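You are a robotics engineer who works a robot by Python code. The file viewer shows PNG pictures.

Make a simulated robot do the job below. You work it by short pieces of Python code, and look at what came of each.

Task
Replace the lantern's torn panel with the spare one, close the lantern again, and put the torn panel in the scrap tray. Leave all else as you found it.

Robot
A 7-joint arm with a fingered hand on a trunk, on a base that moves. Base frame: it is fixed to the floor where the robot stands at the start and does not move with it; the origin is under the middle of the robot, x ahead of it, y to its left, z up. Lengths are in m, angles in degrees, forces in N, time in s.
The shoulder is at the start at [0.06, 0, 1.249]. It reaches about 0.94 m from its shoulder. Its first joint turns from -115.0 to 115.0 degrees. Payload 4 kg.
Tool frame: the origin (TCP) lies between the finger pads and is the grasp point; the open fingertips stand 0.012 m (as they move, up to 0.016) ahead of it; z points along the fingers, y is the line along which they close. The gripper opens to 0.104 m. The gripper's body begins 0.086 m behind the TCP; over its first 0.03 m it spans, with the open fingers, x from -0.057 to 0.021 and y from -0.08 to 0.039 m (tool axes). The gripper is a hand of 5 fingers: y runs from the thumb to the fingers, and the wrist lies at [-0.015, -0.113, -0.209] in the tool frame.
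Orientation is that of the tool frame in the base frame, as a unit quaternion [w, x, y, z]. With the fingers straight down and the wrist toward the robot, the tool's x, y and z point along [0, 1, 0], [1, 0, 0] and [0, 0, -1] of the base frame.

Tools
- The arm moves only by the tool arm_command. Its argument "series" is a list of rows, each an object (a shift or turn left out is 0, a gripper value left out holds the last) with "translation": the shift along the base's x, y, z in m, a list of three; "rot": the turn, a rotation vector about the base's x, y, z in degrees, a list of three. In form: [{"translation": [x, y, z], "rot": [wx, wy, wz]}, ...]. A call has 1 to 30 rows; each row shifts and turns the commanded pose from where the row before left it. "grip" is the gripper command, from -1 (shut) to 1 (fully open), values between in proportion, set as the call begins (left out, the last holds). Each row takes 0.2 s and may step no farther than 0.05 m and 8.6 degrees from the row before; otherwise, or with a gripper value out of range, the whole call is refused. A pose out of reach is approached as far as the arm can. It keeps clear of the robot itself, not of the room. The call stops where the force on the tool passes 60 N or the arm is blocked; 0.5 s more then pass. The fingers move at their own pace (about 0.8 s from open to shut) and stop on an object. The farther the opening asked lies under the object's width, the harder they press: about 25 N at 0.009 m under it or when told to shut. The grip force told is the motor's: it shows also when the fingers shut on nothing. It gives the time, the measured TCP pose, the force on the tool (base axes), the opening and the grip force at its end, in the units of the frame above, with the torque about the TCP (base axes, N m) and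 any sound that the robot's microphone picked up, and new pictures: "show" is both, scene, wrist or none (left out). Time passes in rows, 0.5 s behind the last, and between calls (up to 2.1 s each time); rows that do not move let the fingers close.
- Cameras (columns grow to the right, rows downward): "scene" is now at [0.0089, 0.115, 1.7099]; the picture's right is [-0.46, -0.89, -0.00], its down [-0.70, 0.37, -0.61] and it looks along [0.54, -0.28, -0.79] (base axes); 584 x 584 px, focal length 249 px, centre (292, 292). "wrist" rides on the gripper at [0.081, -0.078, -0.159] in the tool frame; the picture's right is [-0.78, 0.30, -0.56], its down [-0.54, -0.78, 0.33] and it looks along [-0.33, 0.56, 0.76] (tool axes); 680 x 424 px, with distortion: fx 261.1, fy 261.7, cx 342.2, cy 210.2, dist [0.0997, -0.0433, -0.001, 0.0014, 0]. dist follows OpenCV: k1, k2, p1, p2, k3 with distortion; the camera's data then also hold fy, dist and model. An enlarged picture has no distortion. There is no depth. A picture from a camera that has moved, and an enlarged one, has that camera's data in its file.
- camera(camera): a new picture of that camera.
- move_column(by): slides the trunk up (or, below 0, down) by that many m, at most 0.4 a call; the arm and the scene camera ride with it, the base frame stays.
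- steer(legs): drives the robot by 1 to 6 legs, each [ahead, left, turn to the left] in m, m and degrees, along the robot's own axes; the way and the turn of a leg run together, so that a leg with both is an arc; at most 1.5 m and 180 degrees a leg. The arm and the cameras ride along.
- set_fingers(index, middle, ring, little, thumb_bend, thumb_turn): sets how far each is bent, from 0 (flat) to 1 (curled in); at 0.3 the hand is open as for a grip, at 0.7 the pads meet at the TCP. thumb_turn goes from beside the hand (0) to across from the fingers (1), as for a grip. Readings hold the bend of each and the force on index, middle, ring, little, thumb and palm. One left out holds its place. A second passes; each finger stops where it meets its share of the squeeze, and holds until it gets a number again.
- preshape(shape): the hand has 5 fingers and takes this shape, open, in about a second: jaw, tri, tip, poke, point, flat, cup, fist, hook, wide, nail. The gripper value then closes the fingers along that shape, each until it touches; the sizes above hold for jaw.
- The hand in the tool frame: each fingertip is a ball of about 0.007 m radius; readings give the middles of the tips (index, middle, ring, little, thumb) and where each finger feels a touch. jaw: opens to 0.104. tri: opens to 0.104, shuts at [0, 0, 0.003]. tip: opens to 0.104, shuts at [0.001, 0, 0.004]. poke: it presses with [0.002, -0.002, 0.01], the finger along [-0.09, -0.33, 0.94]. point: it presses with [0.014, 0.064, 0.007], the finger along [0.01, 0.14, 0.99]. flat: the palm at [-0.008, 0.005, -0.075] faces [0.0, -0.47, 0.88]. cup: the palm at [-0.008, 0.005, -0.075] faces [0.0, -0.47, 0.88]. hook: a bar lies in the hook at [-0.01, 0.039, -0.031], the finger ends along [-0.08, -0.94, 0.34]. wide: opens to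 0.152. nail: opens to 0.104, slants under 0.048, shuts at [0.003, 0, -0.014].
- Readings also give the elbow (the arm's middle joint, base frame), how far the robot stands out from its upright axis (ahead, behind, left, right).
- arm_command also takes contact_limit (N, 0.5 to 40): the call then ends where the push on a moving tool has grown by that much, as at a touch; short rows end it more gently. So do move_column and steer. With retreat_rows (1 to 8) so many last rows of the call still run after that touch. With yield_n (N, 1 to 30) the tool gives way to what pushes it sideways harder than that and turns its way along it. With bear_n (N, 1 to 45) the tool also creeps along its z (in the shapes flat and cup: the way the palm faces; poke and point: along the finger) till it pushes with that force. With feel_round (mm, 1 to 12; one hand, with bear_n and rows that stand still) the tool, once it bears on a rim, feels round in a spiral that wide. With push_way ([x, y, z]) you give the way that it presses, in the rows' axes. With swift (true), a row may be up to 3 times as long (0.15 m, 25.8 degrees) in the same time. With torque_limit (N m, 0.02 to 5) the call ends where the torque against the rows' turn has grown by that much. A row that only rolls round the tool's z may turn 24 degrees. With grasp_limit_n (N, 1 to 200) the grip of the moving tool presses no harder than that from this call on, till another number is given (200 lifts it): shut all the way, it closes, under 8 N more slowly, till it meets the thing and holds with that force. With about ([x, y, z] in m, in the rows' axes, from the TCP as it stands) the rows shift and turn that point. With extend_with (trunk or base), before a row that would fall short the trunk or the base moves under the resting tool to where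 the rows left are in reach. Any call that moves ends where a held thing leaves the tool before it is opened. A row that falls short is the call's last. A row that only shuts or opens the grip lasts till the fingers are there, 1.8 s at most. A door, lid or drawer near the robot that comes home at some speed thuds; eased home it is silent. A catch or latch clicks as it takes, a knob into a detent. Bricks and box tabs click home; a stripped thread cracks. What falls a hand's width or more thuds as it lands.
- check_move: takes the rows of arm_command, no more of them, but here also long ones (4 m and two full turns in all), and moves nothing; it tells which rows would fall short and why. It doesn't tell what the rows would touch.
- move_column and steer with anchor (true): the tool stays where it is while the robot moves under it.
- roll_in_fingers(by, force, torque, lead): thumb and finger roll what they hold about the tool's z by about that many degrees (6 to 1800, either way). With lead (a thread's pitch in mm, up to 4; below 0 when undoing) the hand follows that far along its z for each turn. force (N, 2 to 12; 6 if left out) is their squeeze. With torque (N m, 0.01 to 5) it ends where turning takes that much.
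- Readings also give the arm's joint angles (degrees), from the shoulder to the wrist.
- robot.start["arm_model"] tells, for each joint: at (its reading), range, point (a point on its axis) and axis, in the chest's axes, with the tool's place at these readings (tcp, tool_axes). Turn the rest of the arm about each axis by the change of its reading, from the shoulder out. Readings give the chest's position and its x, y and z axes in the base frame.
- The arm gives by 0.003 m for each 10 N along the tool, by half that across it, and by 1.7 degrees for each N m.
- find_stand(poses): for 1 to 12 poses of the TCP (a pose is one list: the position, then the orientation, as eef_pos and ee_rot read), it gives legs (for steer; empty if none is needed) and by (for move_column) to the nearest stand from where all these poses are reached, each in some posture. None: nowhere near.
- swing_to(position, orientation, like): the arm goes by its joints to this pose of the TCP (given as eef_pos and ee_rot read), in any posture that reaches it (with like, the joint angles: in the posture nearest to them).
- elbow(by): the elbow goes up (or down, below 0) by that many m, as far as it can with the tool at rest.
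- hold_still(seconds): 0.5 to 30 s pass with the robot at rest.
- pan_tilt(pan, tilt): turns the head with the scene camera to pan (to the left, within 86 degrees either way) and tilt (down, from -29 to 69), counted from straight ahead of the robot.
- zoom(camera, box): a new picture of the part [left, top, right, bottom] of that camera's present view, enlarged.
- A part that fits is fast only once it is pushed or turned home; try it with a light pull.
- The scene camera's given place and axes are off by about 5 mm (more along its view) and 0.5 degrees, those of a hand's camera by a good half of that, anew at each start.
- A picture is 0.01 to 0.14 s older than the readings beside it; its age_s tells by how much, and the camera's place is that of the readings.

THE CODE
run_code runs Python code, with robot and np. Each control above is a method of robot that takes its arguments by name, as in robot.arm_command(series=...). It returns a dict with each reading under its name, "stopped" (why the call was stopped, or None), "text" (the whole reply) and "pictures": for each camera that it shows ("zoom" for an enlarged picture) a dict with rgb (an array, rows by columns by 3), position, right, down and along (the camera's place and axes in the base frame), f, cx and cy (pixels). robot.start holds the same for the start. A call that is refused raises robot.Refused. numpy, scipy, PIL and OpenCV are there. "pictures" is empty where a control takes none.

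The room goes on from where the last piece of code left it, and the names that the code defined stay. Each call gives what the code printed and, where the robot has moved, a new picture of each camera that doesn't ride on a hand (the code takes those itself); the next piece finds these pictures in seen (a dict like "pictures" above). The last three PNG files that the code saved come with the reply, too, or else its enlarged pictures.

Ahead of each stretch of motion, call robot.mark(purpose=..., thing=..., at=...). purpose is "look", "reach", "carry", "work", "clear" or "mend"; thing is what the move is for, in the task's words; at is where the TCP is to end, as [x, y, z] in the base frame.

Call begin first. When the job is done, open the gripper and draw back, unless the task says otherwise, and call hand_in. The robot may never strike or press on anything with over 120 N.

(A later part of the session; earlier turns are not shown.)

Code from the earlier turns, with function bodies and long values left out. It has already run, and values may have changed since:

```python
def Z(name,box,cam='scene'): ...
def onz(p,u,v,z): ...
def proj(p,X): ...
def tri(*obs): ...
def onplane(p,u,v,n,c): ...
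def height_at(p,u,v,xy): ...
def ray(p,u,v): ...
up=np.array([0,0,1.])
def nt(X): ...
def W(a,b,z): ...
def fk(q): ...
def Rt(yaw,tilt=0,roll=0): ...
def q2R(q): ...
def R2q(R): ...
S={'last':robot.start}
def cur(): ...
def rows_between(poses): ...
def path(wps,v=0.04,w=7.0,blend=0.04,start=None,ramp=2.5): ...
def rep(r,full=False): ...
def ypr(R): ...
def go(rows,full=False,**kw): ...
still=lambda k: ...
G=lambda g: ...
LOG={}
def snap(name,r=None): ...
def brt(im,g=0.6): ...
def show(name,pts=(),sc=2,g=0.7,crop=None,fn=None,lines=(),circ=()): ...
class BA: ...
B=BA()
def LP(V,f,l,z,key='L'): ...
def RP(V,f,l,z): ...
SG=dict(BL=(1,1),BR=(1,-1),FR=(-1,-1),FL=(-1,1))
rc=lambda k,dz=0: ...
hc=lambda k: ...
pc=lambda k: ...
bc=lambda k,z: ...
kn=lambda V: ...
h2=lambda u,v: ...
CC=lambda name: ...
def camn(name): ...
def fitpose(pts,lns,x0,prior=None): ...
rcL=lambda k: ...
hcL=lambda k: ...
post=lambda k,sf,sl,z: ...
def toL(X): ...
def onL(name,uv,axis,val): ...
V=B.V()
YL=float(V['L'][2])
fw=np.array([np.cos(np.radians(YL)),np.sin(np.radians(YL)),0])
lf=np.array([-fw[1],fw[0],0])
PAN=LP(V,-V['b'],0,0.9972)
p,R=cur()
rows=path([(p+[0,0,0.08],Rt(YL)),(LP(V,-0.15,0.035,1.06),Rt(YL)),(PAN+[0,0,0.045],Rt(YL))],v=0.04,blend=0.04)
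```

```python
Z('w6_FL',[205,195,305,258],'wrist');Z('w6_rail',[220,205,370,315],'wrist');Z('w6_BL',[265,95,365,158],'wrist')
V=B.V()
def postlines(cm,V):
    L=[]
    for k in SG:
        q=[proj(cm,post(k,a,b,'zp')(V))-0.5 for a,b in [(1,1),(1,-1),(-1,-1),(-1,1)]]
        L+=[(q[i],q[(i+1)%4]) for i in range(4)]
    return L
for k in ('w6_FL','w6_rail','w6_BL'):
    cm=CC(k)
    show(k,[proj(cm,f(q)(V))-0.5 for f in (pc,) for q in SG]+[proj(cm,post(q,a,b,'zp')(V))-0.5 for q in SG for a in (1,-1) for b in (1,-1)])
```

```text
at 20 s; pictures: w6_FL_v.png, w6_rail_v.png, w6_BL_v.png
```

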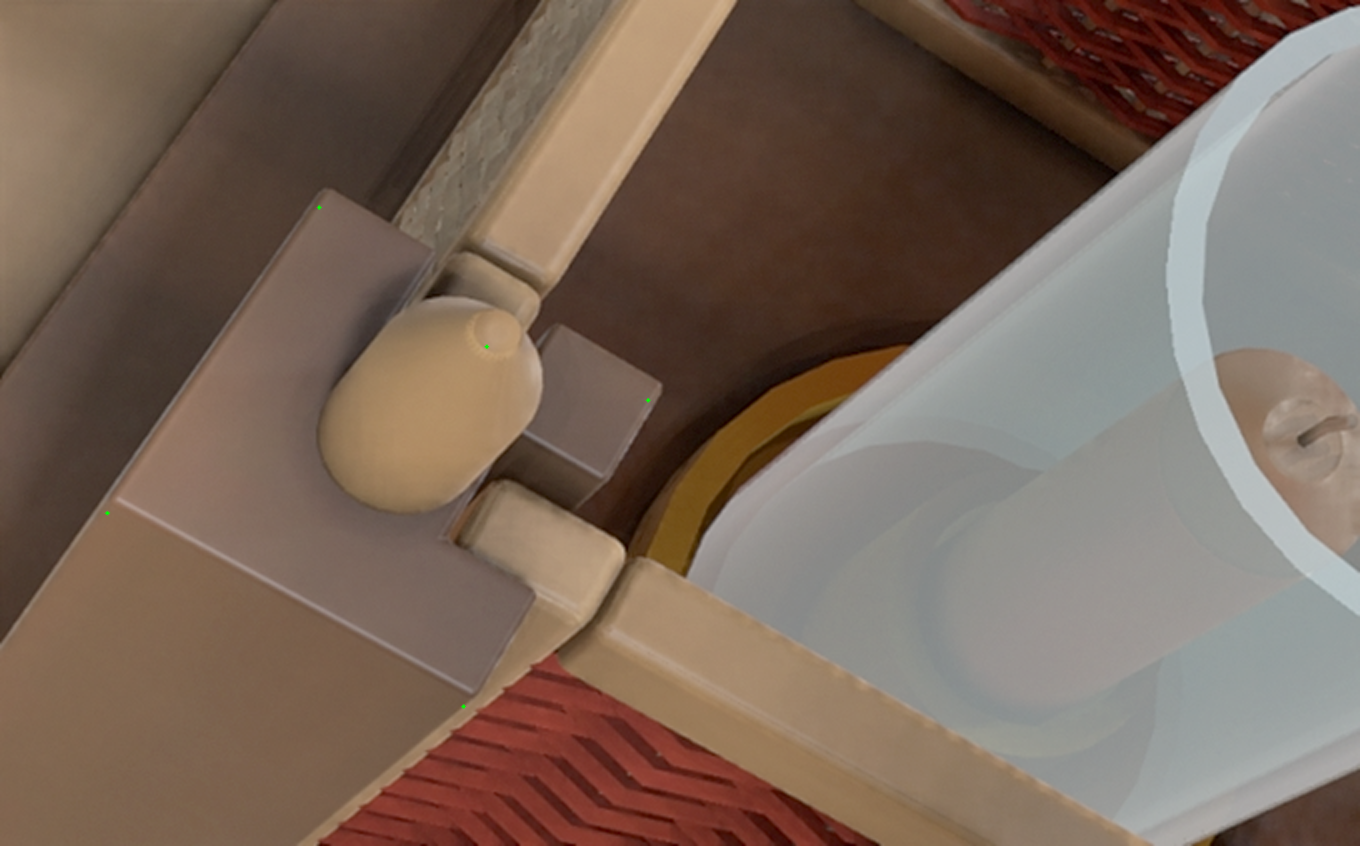

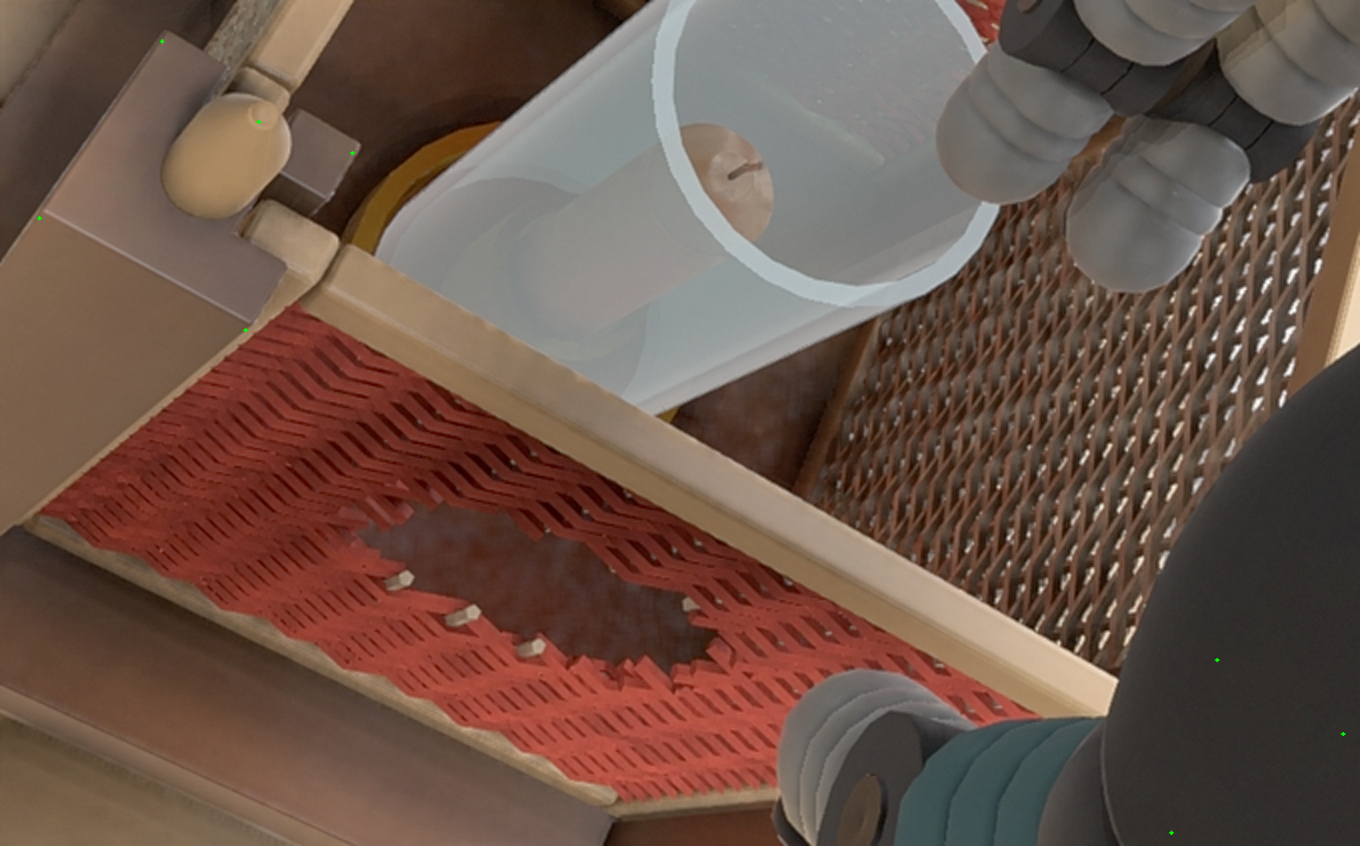

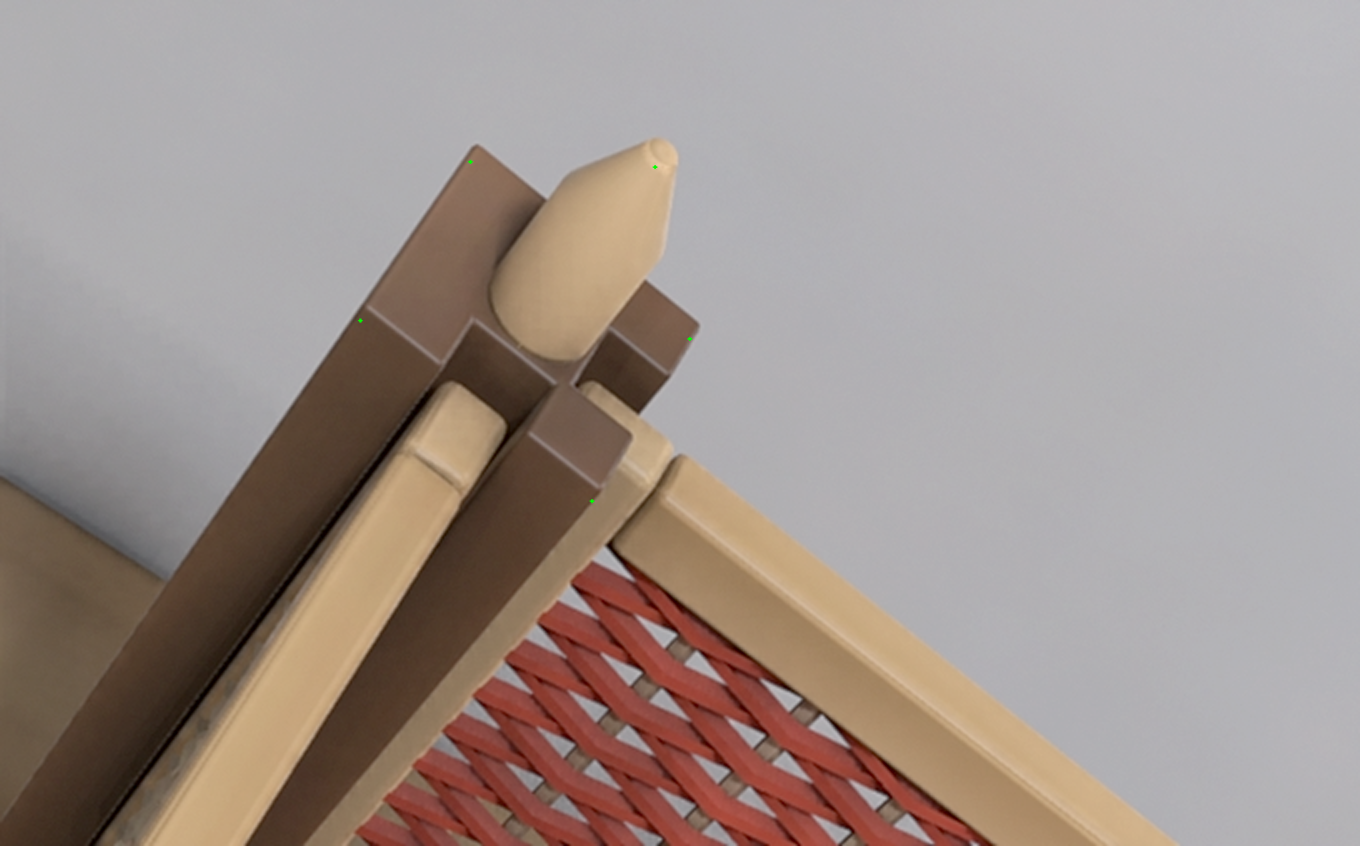

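```python
B.pt('w6_FL',h2(327,186),post('FL',1,1,'zp'),1.2);B.pt('w6_FL',h2(114,500),post('FL',-1,1,'zp'),1.2);B.pt('w6_FL',h2(476,696),post('FL',-1,-1,'zp'),1.2);B.pt('w6_FL',h2(664,386),post('FL',1,-1,'zp'),1.2)
B.pt('w6_FL',h2(496,331),pc('FL'),1.2);B.pt('w6_BL',h2(661,153),pc('BL'),1.2)
B.pt('w6_BL',h2(476,143),post('BL',1,1,'zp'),1.2);B.pt('w6_BL',h2(368,307),post('BL',-1,1,'zp'),1.2);B.pt('w6_BL',h2(601,489),post('BL',-1,-1,'zp'),1.2);B.pt('w6_BL',h2(701,324),post('BL',1,-1,'zp'),1.2)
B.pt('w6',h2(325,557),bc('FL','zb'),1);B.pt('w6',h2(604,674),bc('FR','zt'),2) if False else None
B.obs=[o for o in B.obs if o[1]!='w6']
p6,R6=LOG['w6'];tips=np.array(S['last']['fingertips'])
for nm,uv,i,sg in [('w6_rail',h2(1005,135),0,3),('w6_rail',h2(1136,224),1,3)]:
    B.pt(nm,uv,(lambda X:(lambda V:X))(p6+R6.apply(tips[i])),sg,'tip')
B.solve(1.8);B.pr('dw','L','zr','zt','zb','zp','ph','b','v_w1','v_w2','v_w5','v_w6')
V=B.V()
print('groove corners')
for uv in [(537,594),(443,537),(604,478),(524,432)]: print(uv,onL('w6_FL',h2(*uv),2,V['zp']))
for uv in [(441,363),(473,320),(558,383),(528,432)]: print(uv,onL('w6_BL',h2(*uv),2,V['zp']))
print('panel')
for uv in [(497,478),(460,541),(627,549),(580,622),(640,557),(598,628),(1150,846)]: print(uv,onL('w6_FL',h2(*uv),2,V['zp']-0.0042))
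for uv in [(350,243),(1118,682),(322,285),(1075,715)]: print(uv,onL('w6_rail',h2(*uv),2,V['zp']-0.0042))
print('tcp',toL(p6),ypr(R6))
```

```text
cost 43.240443132274756 215
w1_fing tip [317. 311.] [19.3  1.7]
w2_k tip [302.  94.] [-2.5 -8.3]
w6_rail tip [502.5  67.5] [-2.5 10.3]
w6_rail tip [568. 112.] [-2.  7.]
dw [ 0.0024 -0.0024  0.002  -0.0058 -0.0864 -0.1032] +- [0.0005 0.0005 0.0016 0.076  0.0762 0.0878]
L [  0.6847  -0.3021 -27.6696] +- [0.0004 0.0009 0.1091]
zr 1.0107 +- 0.0013
zt 0.8022 +- 0.0016
zb 0.8314 +- 0.0013
zp 1.0005 +- 0.0013
ph 0.0108 +- 0.0
b 0.0698 +- 0.0001
v_w1 [ 0.0008 -0.0003 -0.0002  0.0236  0.0522 -0.0902] +- [0.0004 0.0003 0.0003 0.0607 0.0684 0.0601]
v_w2 [-0.0005 -0.0003  0.0004  0.0808 -0.0451 -0.0222] +- [0.0004 0.0003 0.0003 0.0635 0.0702 0.0539]
v_w5 [ 0.0002  0.0001 -0.0001 -0.0139  0.0351  0.0338] +- [0.0004 0.0004 0.0003 0.0673 0.0683 0.0657]
v_w6 [-0.0002  0.0005  0.0001 -0.0618 -0.0427  0.0271] +- [0.0003 0.0003 0.0003 0.0669 0.0683 0.0636]
groove corners
(537, 594) [-0.0738  0.0591  1.0005]
(443, 537) [-0.0736  0.0651  1.0005]
(604, 478) [-0.0659  0.0592  1.0005]
(524, 432) [-0.0659  0.0644  1.0005]
(441, 363) [0.0592 0.0739 1.0005]
(473, 320) [0.0649 0.0736 1.0005]
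(558, 383) [0.0653 0.0659 1.0005]
(528, 432) [0.0591 0.0659 1.0005]
panel
(497, 478) [-0.0675  0.0639  0.9963]
(460, 541) [-0.0718  0.0638  0.9963]
(627, 549) [-0.0673  0.0555  0.9963]
(580, 622) [-0.0725  0.0557  0.9963]
(640, 557) [-0.0674  0.0546  0.9963]
(598, 628) [-0.0723  0.0546  0.9963]
(1150, 846) [-0.0673  0.0187  0.9963]
(350, 243) [-0.0672  0.0545  0.9963]
(1118, 682) [-0.0675 -0.0487  0.9963]
(322, 285) [-0.0724  0.0548  0.9963]
(1075, 715) [-0.0735 -0.0443  0.9963]
tcp [-0.072   0.0002  1.0423] [-27.74   0.02  -0.41]
at 20 s; pictures: none, as the robot has not moved
```

```python
V=B.V();YL=float(V['L'][2])
PAN=LP(V,-0.0697,0,0.9962)
rows=path([(PAN+[0,0,0.02],Rt(YL)),(PAN,Rt(YL))],v=0.015,blend=0.01,ramp=2)
r=go(rows,grip=G(0.026));print(toL(cur()[0]))
snap('w7');Z('w7_k',[270,200,400,320],'wrist');show('w7_k')
d=PAN-cur()[0];print(d)
```

```text
{'t': 21.4, 'eef_pos': [0.6258, -0.2681, 0.9976], 'ft_force': [0.0, -0.3, 0.2], 'ft_torque': [0.05, 0.0, -0.01], 'finger_gap': 0.0266, 'grasp_force': 0.1, 'finger forces': [0.0, 0.0, 0.0, 0.0, 0.0, 0.1], 'stopped': None} ypr [-27.74   0.02   0.26]
[-0.0679  0.0028  0.9976]
[-0.0029 -0.0016 -0.0014]
at 21 s; pictures: scene, w7.png, w7_k_v.png
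```

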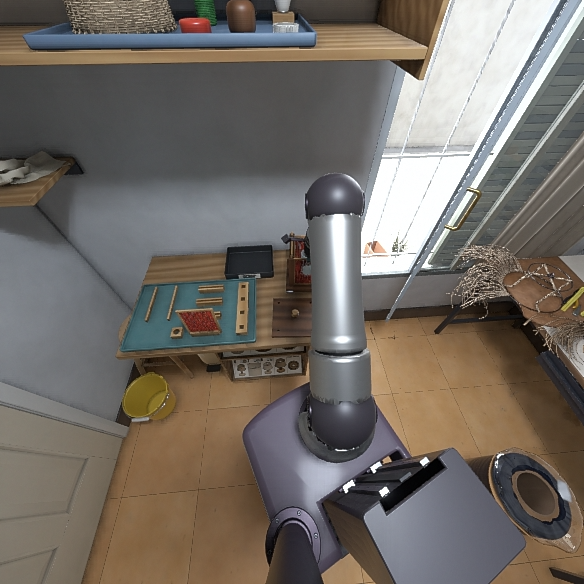

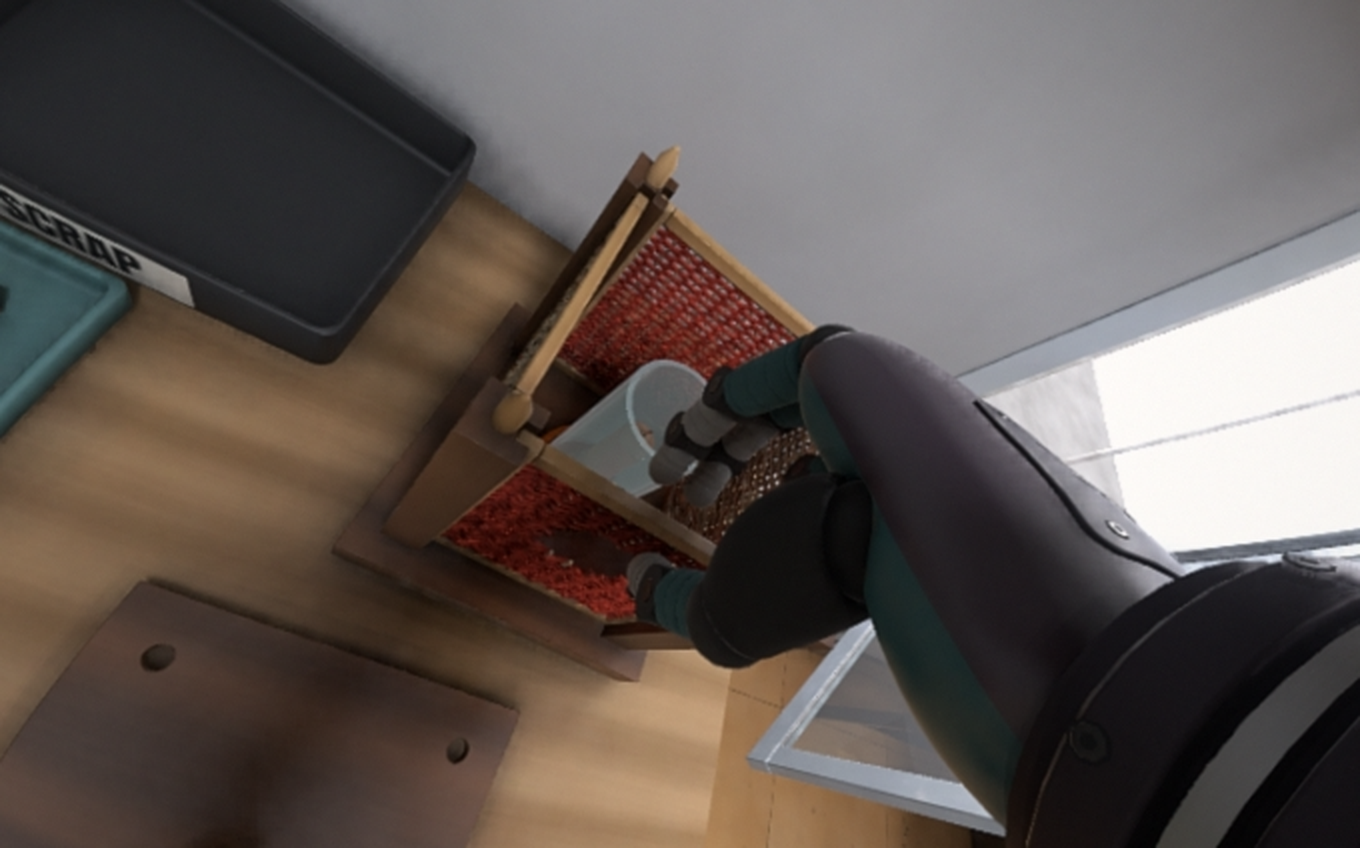

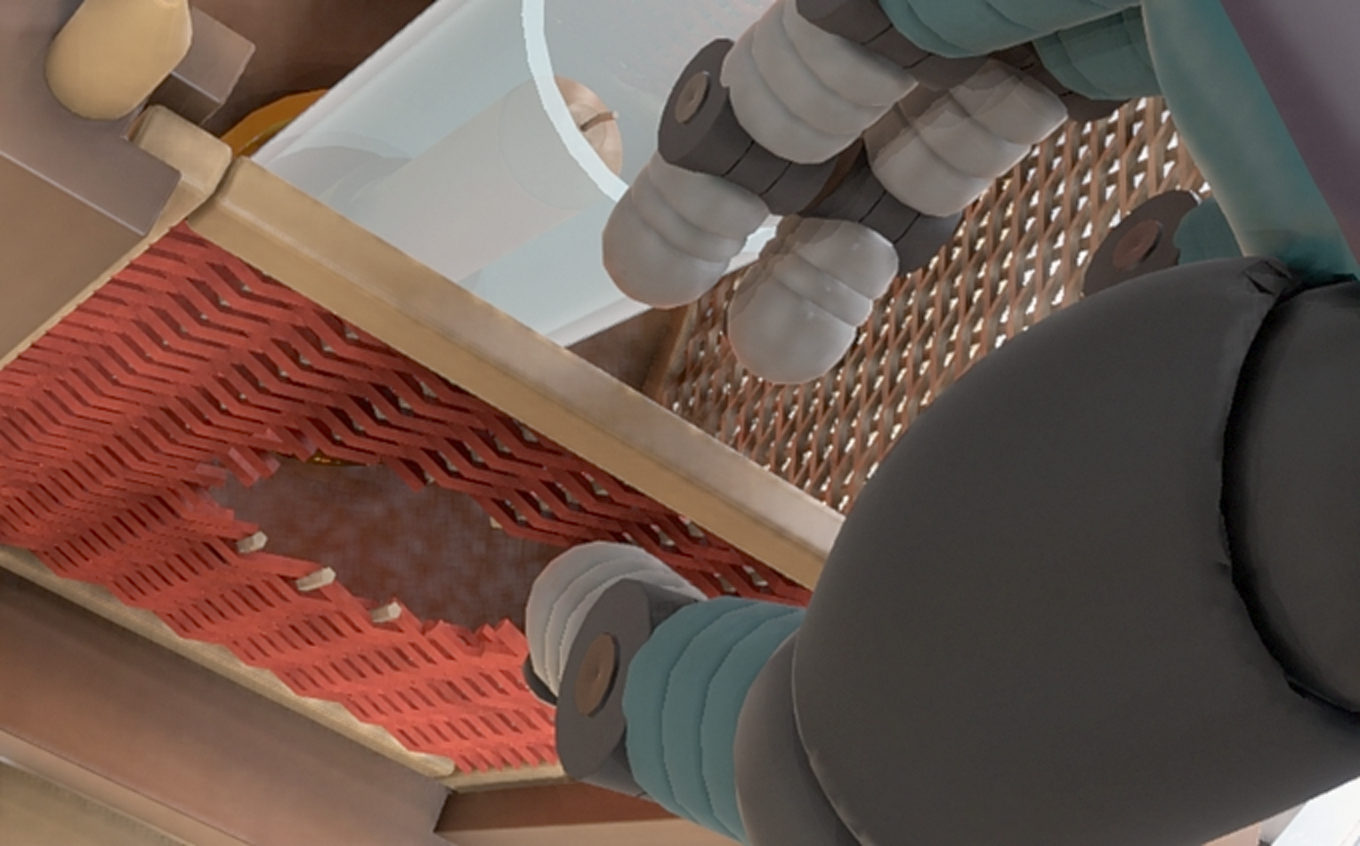

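```python
V=B.V();cm=CC('w7_k')
print([2*proj(cm,post('FL',-1,-1,'zp')(V)),2*proj(cm,post('FL',1,-1,'zp')(V))],'seen (145,237) (256,46)')
r=go([{'translation':list(map(float,d*0.85))}]+still(4),grip=-1,grasp_limit_n=12,full=True);print(toL(cur()[0]))
snap('w8');Z('w8_k',[270,200,400,320],'wrist');show('w8_k')
```

```text
[array([127.8735, 248.8919]), array([238.886 ,  55.6418])] seen (145,237) (256,46)
t: 23.0
eef_pos: [0.6229, -0.2713, 0.9954]
ee_rot: [-0.001, 0.856, 0.517, 0.002]
ft_force: [0.8, 0.3, 0.2]
mean force: [0.15, -0.06, 0.33]
ft_torque: [-0.01, 0.0, -0.02]
finger_gap: 0.0037
grasp_force: 11.5
shape: tri
bend: [0.7, 0.7, 0.96, 0.98, 0.68, 1.0]
finger forces: [5.3, 4.9, 0.0, 0.1, 10.0, 0.1]
fingertips: [[0.0079, 0.006, 0.004], [-0.0086, 0.0073, 0.0037], [-0.0248, -0.0071, -0.0583], [-0.0358, -0.0077, -0.0634], [-0.0002, -0.0103, 0.002]]
touch: [[0.0085, 0.0026, 0.0037], [-0.0085, 0.0017, 0.0036], -, -, [0.0002, -0.0046, 0.0018]]
joint angles: [25.0, 51.7, -3.1, 86.5, 19.7, 5.0, -17.4]
elbow: [0.3064, -0.1162, 1.4676]
joints allow a turn about the tool's z of: [130.0, -120.0]
trunk travel left (down, up): [-0.829, 0.161]
robot x, y, heading: [-0.0011, 0.003, -0.0]
stands out: [0.664, 0.276, 0.276, 0.337]
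chest position: [0.0022, -0.0005, 1.249]
chest axes: [[1.0, 0.0, -0.0019], [0.0, 1.0, 0.0003], [0.0019, -0.0003, 1.0]]
head pan, tilt: [-27.5, 52.1]
[-0.069  -0.0014  0.9954]
at 23 s; pictures: scene, w8.png, w8_k_v.png
```

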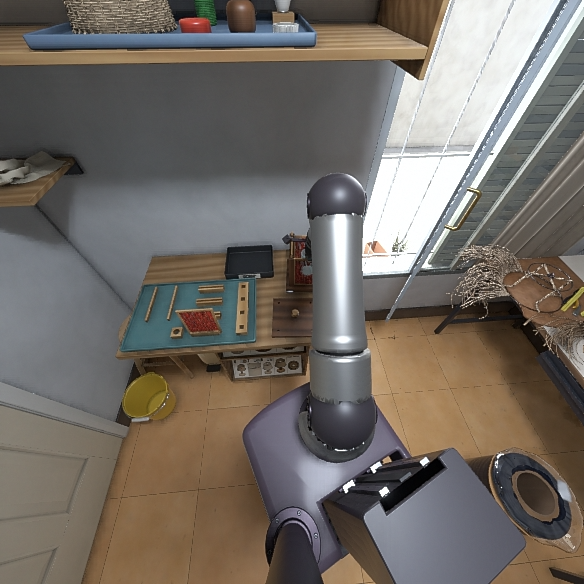

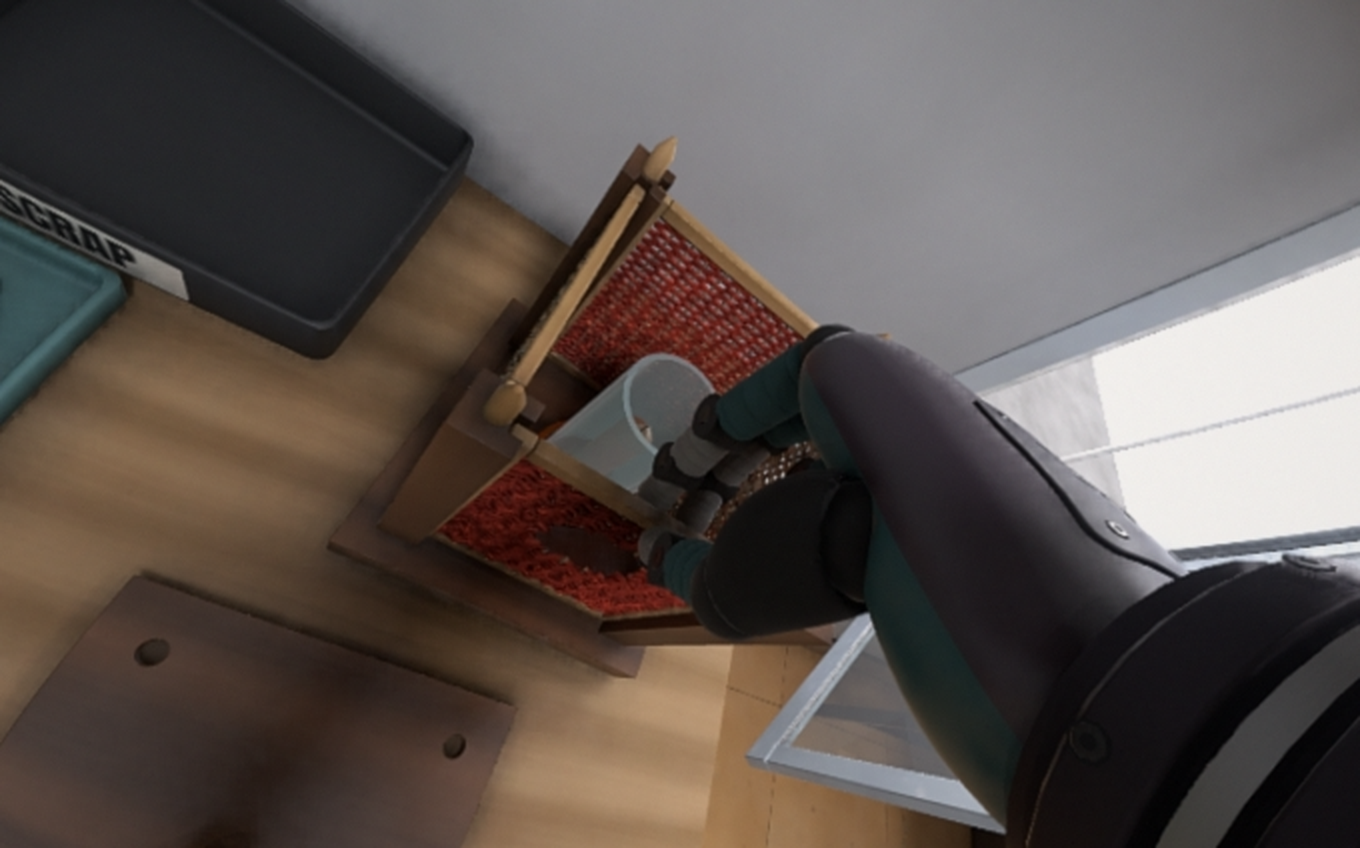

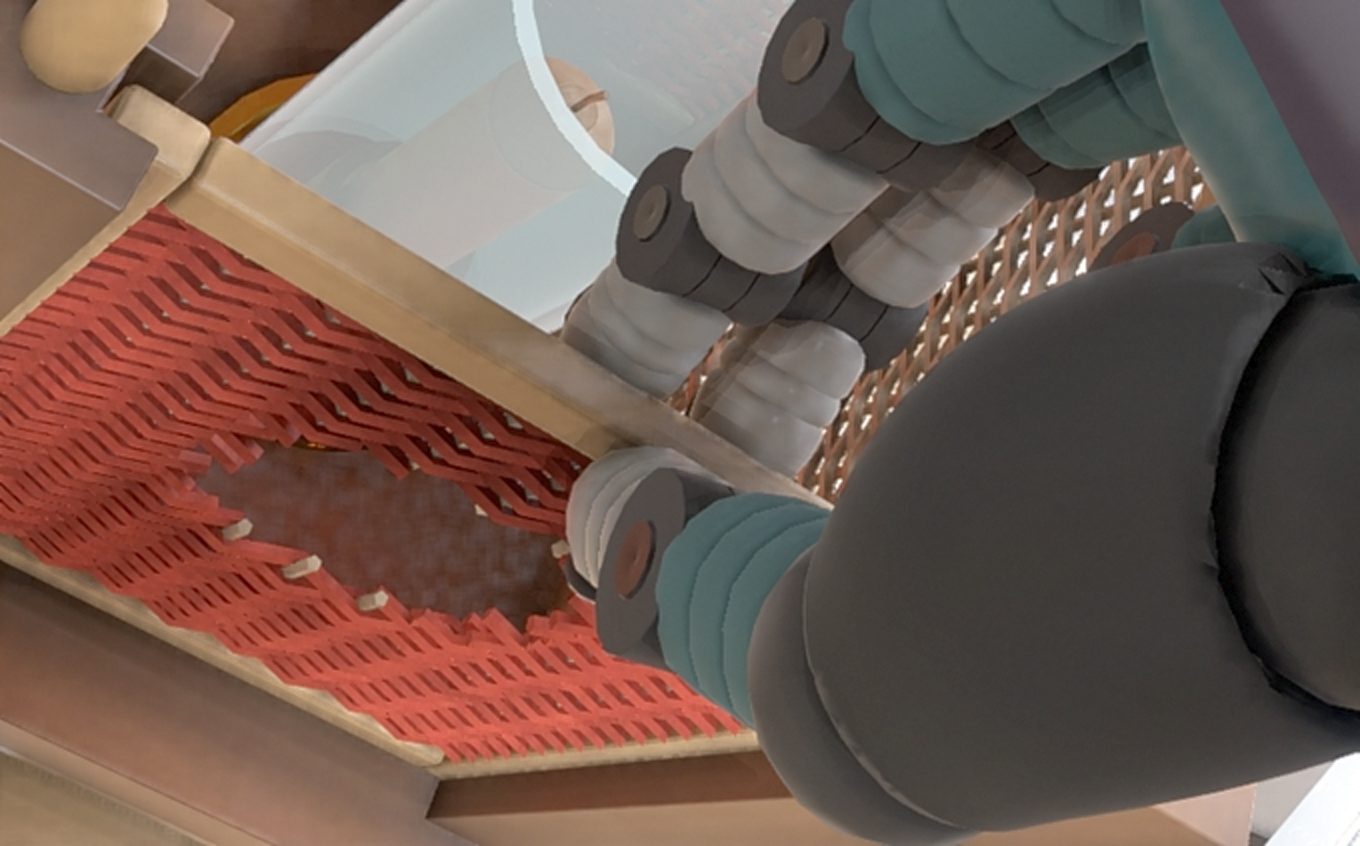

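```python
GR_PAN=cur()
robot.mark(purpose='work',thing="torn panel",at=list(map(float,GR_PAN[0]+[0,0,0.2])))
dl=0.0008*lf
r=go([{'translation':list(map(float,dl/2+[0,0,0.003]))}]*2+[{'translation':[0,0,0.0097]}]*20,contact_limit=5,full=True);print(toL(cur()[0]))
snap('w9')
```

```text
t: 31.6
eef_pos: [0.6224, -0.2691, 1.1945]
ee_rot: [-0.001, 0.856, 0.517, 0.002]
ft_force: [-0.3, 0.0, -1.2]
ft_torque: [0.03, 0.01, 0.01]
finger_gap: 0.0023
grasp_force: 11.8
shape: tri
bend: [0.7, 0.7, 1.0, 1.0, 0.68, 1.0]
finger forces: [6.0, 5.1, 0.0, 0.1, 11.1, 0.0]
fingertips: [[0.0079, 0.006, 0.004], [-0.0078, 0.0065, 0.0036], [-0.025, -0.0038, -0.0647], [-0.0368, -0.0042, -0.0717], [0.0011, -0.0103, 0.002]]
touch: [[0.0077, 0.0003, 0.004], [-0.0081, 0.001, 0.0028], -, -, [0.0006, -0.0048, 0.003]]
joint angles: [17.2, 33.0, -14.5, 81.4, 15.0, 29.8, -9.6]
elbow: [0.2423, -0.0538, 1.5449]
joints allow a turn about the tool's z of: [110.0, -110.0]
trunk travel left (down, up): [-0.829, 0.161]
robot x, y, heading: [-0.0011, 0.003, -0.0]
stands out: [0.665, 0.276, 0.276, 0.335]
chest position: [0.0018, -0.0002, 1.249]
chest axes: [[1.0, 0.0, -0.0016], [0.0, 1.0, 0.0001], [0.0016, -0.0001, 1.0]]
head pan, tilt: [-27.5, 52.1]
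[-0.0704  0.0003  1.1945]
at 32 s; pictures: scene, w9.png
```

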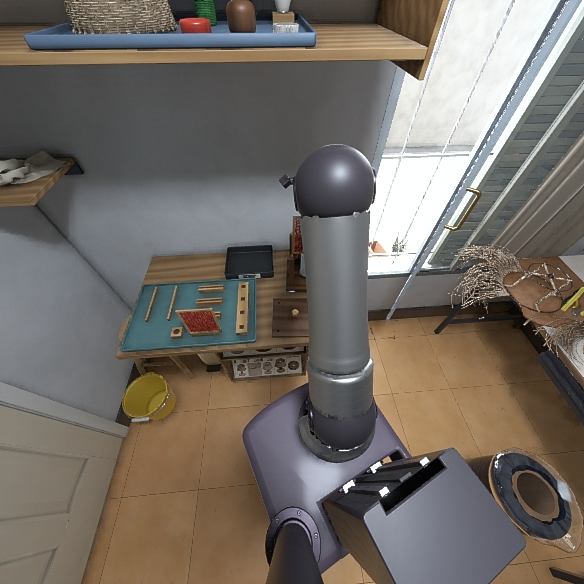

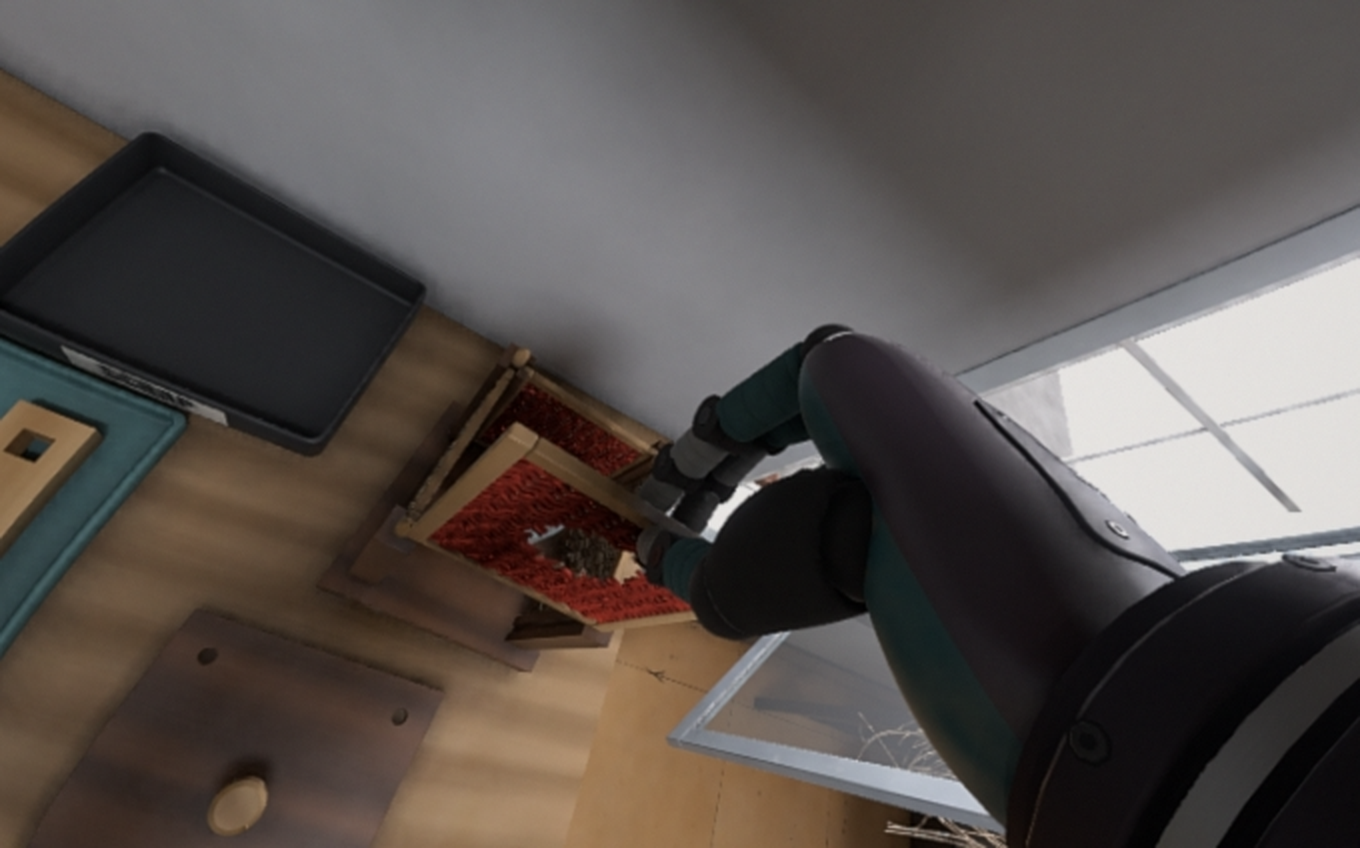

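```python
Z('w9_L',[185,205,285,285],'wrist');Z('w9_R',[255,275,355,338],'wrist');Z('w9_tray',[0,55,225,240],'wrist')
for k in ('w9_L','w9_R','w9_tray'):
    cm=camn(k);V=B.V()
    show(k,[proj(cm,f(q)(V))-0.5 for f in (pc,) for q in SG]+[proj(cm,post(q,a,b,'zp')(V))-0.5 for q in SG for a in (1,-1) for b in (1,-1)])
```

```text
at 32 s; pictures: w9_L_v.png, w9_R_v.png, w9_tray_v.png
```

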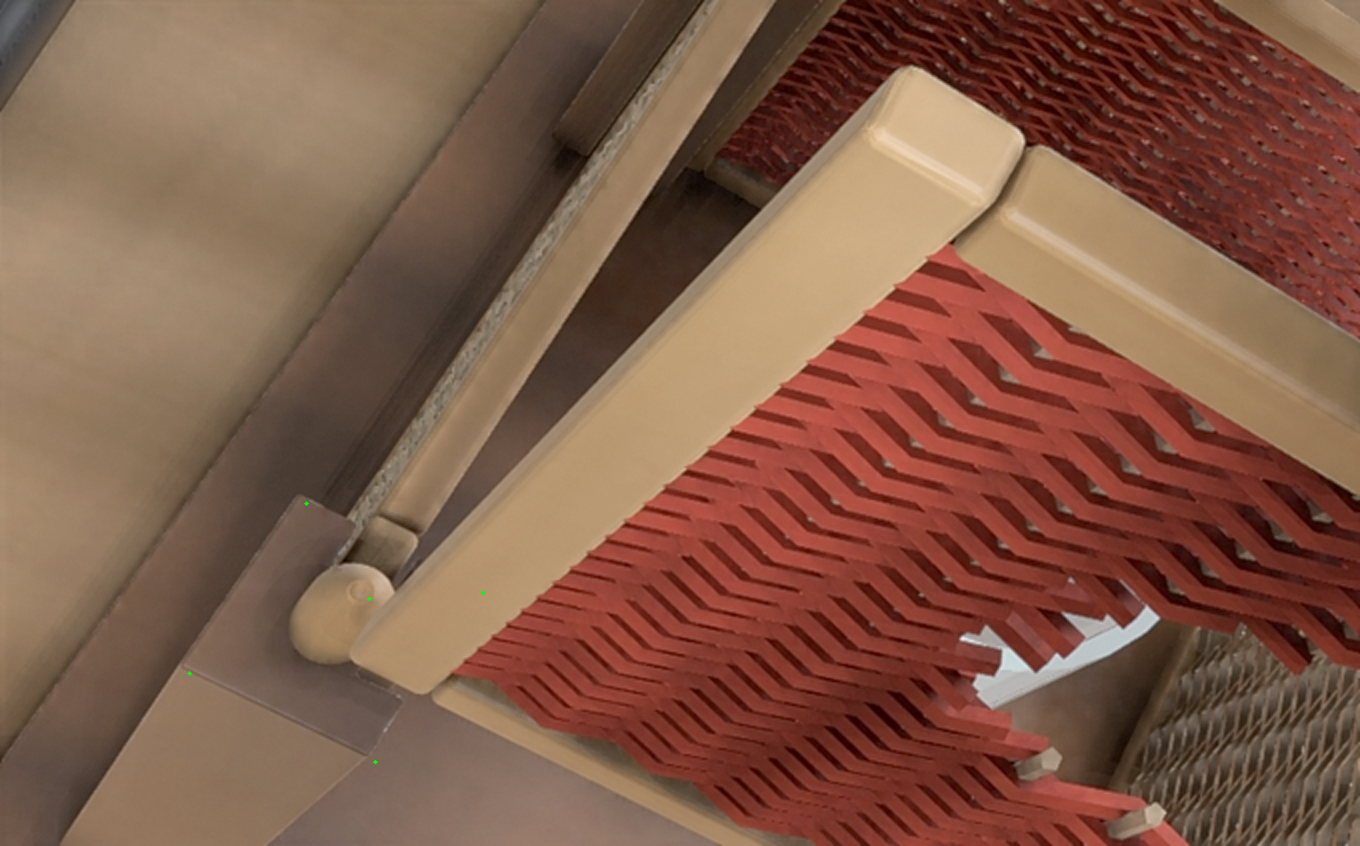

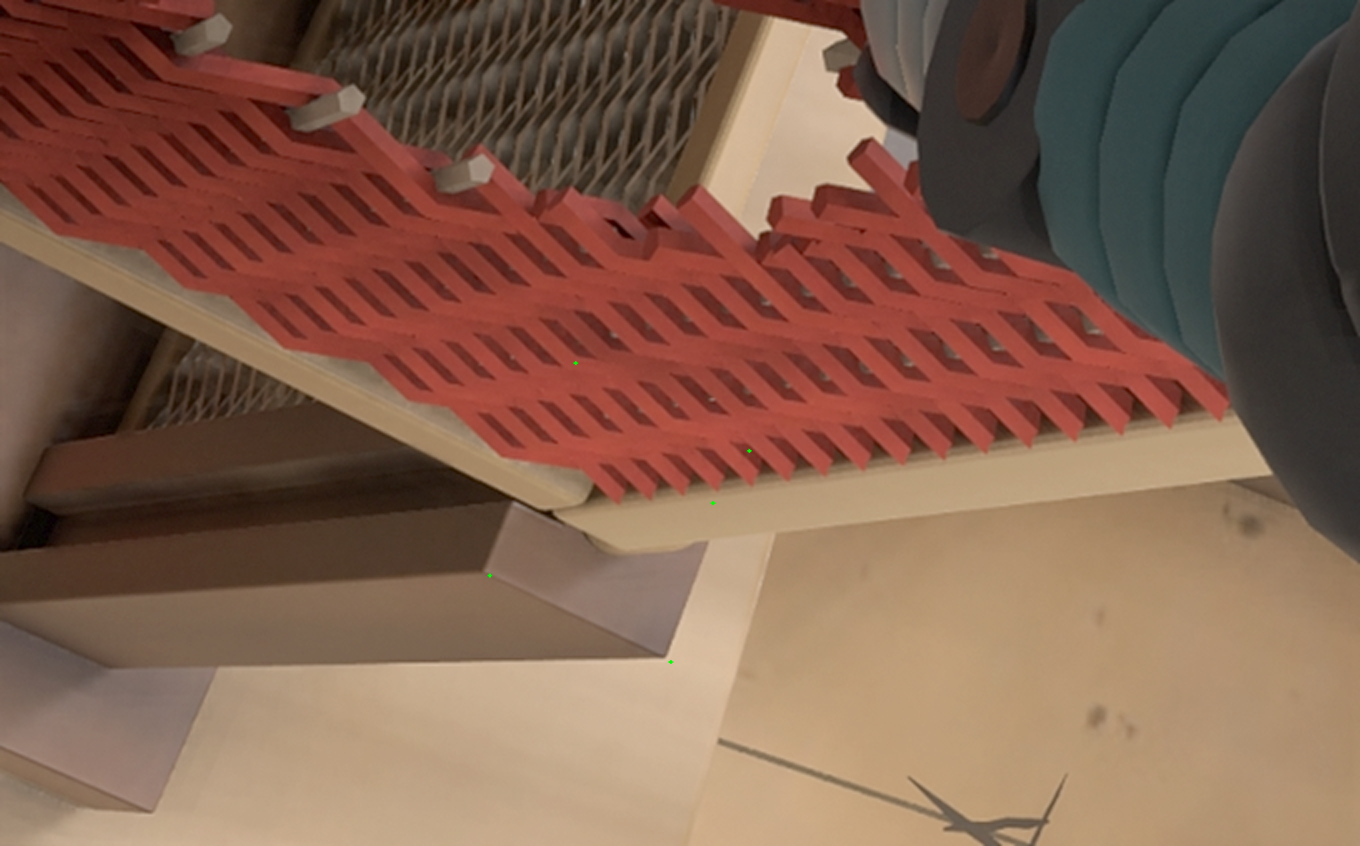

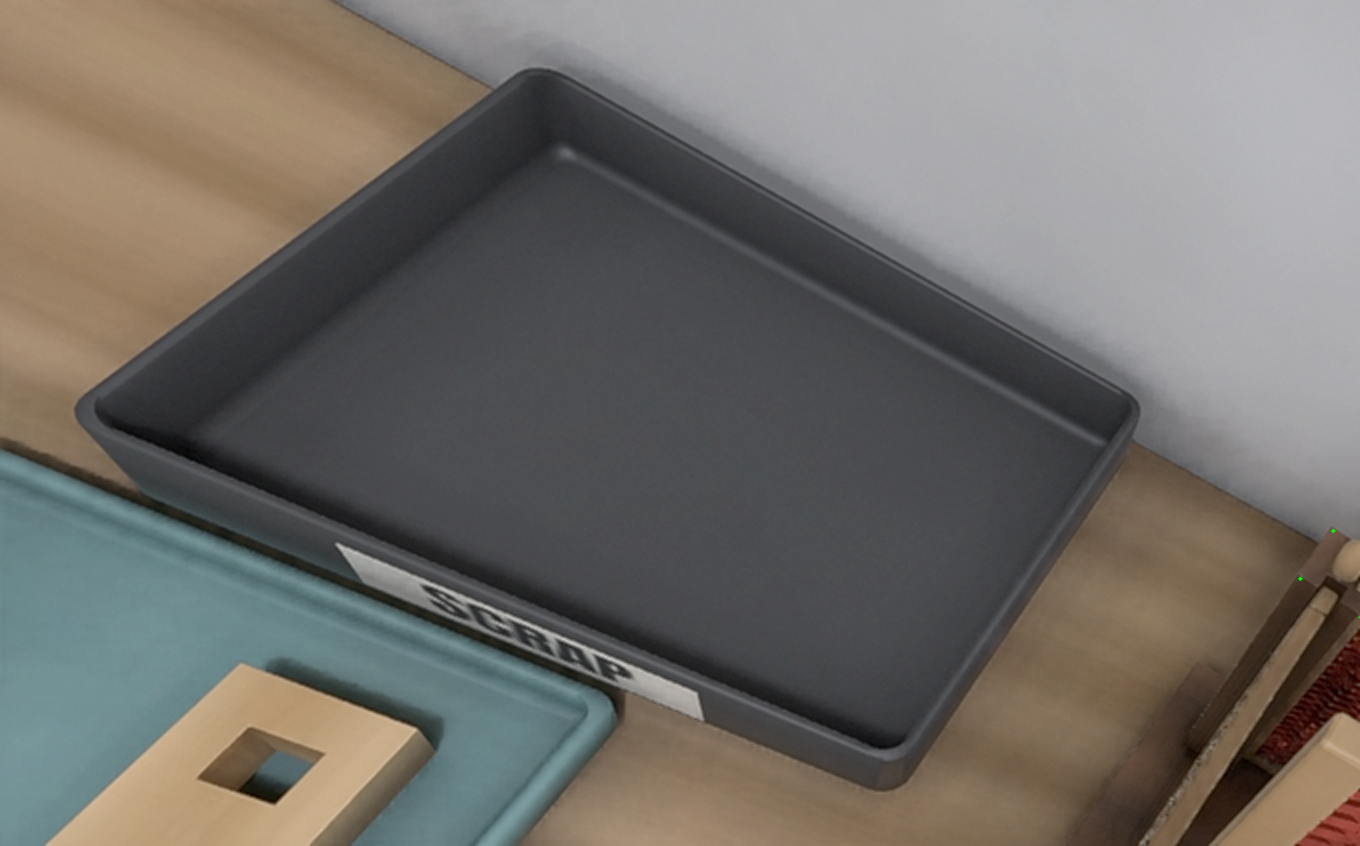

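```python
PW,PT,PH=0.0637,0.0027,0.165
def pe(f,l,z): return np.array([f*PT,l*PW,-z*PH])
TB=(pe(1,1,0),pe(1,-1,0));LB=(pe(1,1,0),pe(1,1,1));BF=(pe(-1,1,1),pe(-1,-1,1));RF=(pe(-1,-1,0),pe(-1,-1,1))
x9=fitpose([('w9_L',h2(433,697),np.array([-PT,0.055,-PH])),('w9_R',h2(553,513),np.array([-PT,-0.055,-PH])),('w9_L',h2(1032,146),np.array([PT,0.055,-0.0005]))],
 [('w9_L',[h2(1060,152),h2(1358,338)],*TB),('w9_L',[h2(870,97),h2(400,590)],*LB),('w9_L',[h2(440,706),h2(730,846)],*BF),('w9_R',[h2(0,241),h2(500,490)],*BF),('w9_R',[h2(700,541),h2(1265,474)],*RF)],
 np.r_[cur()[0],YL,0,0],prior=[.002,.002,.001,5,5,5])
print(cur()[0],ypr(cur()[1]),toL(x9[:3]))
B.add('T',[0.885,-0.095,-23]);B.add('Tf',0.093);B.add('Tl',0.115);B.add('Tz',0.843)
TP=lambda sf,sl:(lambda V:LP(V,sf*V['Tf'],sl*V['Tl'],V['Tz'],'T'))
def TE(a,b): return lambda V:(TP(*a)(V),TP(*b)(V))
B.pt('w9_L',h2(301,493),post('FL',1,1,'zp'),1.2);B.pt('w9_L',h2(184,668),post('FL',-1,1,'zp'),1.2);B.pt('w9_L',h2(369,757),post('FL',-1,-1,'zp'),1.2);B.pt('w9_L',h2(360,590),pc('FL'),1.2)
B.pt('w9_R',h2(484,571),post('FR',-1,1,'zp'),1.2);B.pt('w9_R',h2(666,657),post('FR',-1,-1,'zp'),1.2);B.pt('w9_R',h2(153,812),bc('FR','zb'),1.5)
B.ln('w9_tray',[h2(570,76),h2(1125,390)],TE((1,1),(1,-1)),1.5);B.ln('w9_tray',[h2(510,77),h2(90,393)],TE((1,1),(-1,1)),1.5)
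B.ln('w9_tray',[h2(100,425),h2(870,756)],TE((-1,1),(-1,-1)),2.5);B.ln('w9_tray',[h2(1135,425),h2(912,750)],TE((1,-1),(-1,-1)),2.5)
B.ln('a_tray',[(135,216),(385,204)],TE((1,1),(1,-1)),1.5);B.ln('a_tray',[(126,225),(111,368)],TE((1,1),(-1,1)),1.5)
B.ln('a_tray',[(120,377),(392,362)],TE((-1,1),(-1,-1)),2);B.ln('a_tray',[(393,212),(400,355)],TE((1,-1),(-1,-1)),1.5)
B.solve(2.2);B.pr('dw','L','zt','T','Tf','Tl','Tz','v_w9')
V=B.V()
def toT(X):
    x,y,a=B.V()['T'];a=np.radians(a);d=X-np.array([x,y,0]);return np.array([d[0]*np.cos(a)+d[1]*np.sin(a),-d[0]*np.sin(a)+d[1]*np.cos(a),X[2]])
cm=CC('w9_tray')
print('inner rim',[toT(onz(cm,*h2(*uv),V['Tz'])) for uv in [(300,511),(700,680),(800,208),(300,240)]])
print('floor edge',[toT(onz(cm,*h2(*uv),V['zt']+0.004)) for uv in [(565,155),(1095,442),(215,425)]])
print(nt(np.r_[V['T'][:2],0]))
```

```text
pose [  0.6225  -0.2662   1.196  -27.9522  -1.5411   0.5953] sd [0.0002 0.0002 0.0006 0.1152 0.0678 0.0712] res [-1.   1.  -1.7 -0.4 -0.6 -2.9 -0.7  0.2  1.6  1.8  1.1 -0.8  1.   1.1  0.8  0.3  0.   1.5  1.5 -0.1 -0.3  0.1]
[ 0.6224 -0.2691  1.1945] [-27.74   0.02   0.26] [-0.0717  0.0029  1.196 ]
cost 49.31324613763897 251
w1_fing tip [317. 311.] [19.1  1.8]
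w2_k tip [302.  94.] [-2.5 -8.2]
w6_rail tip [502.5  67.5] [-2.5 10.2]
w6_rail tip [568. 112.] [-2.  7.]
dw [ 0.0024 -0.0022  0.0019 -0.0057 -0.0698 -0.1201] +- [0.0005 0.0005 0.0016 0.0713 0.0671 0.0834]
L [  0.6847  -0.3021 -27.6697] +- [0.0004 0.0009 0.1063]
zt 0.802 +- 0.0016
T [  0.8843  -0.0922 -22.3535] +- [0.0021 0.0012 0.2448]
Tf 0.0944 +- 0.0008
Tl 0.1157 +- 0.0007
Tz 0.842 +- 0.0029
v_w9 [ 0.0001  0.0003  0.0002 -0.0294  0.0338 -0.0463] +- [0.0003 0.0003 0.0004 0.0572 0.0602 0.0639]
inner rim [array([-0.0941,  0.0602,  0.842 ]), array([-0.0944, -0.0497,  0.842 ]), array([0.0935, 0.0261, 0.842 ]), array([-0.0131,  0.1145,  0.842 ])]
floor edge [array([0.0846, 0.1062, 0.806 ]), array([ 0.0852, -0.1012,  0.806 ]), array([-0.0685,  0.1092,  0.806 ])]
[0.8505 0.2592 0.    ]
at 32 s; pictures: none, as the robot has not moved
```

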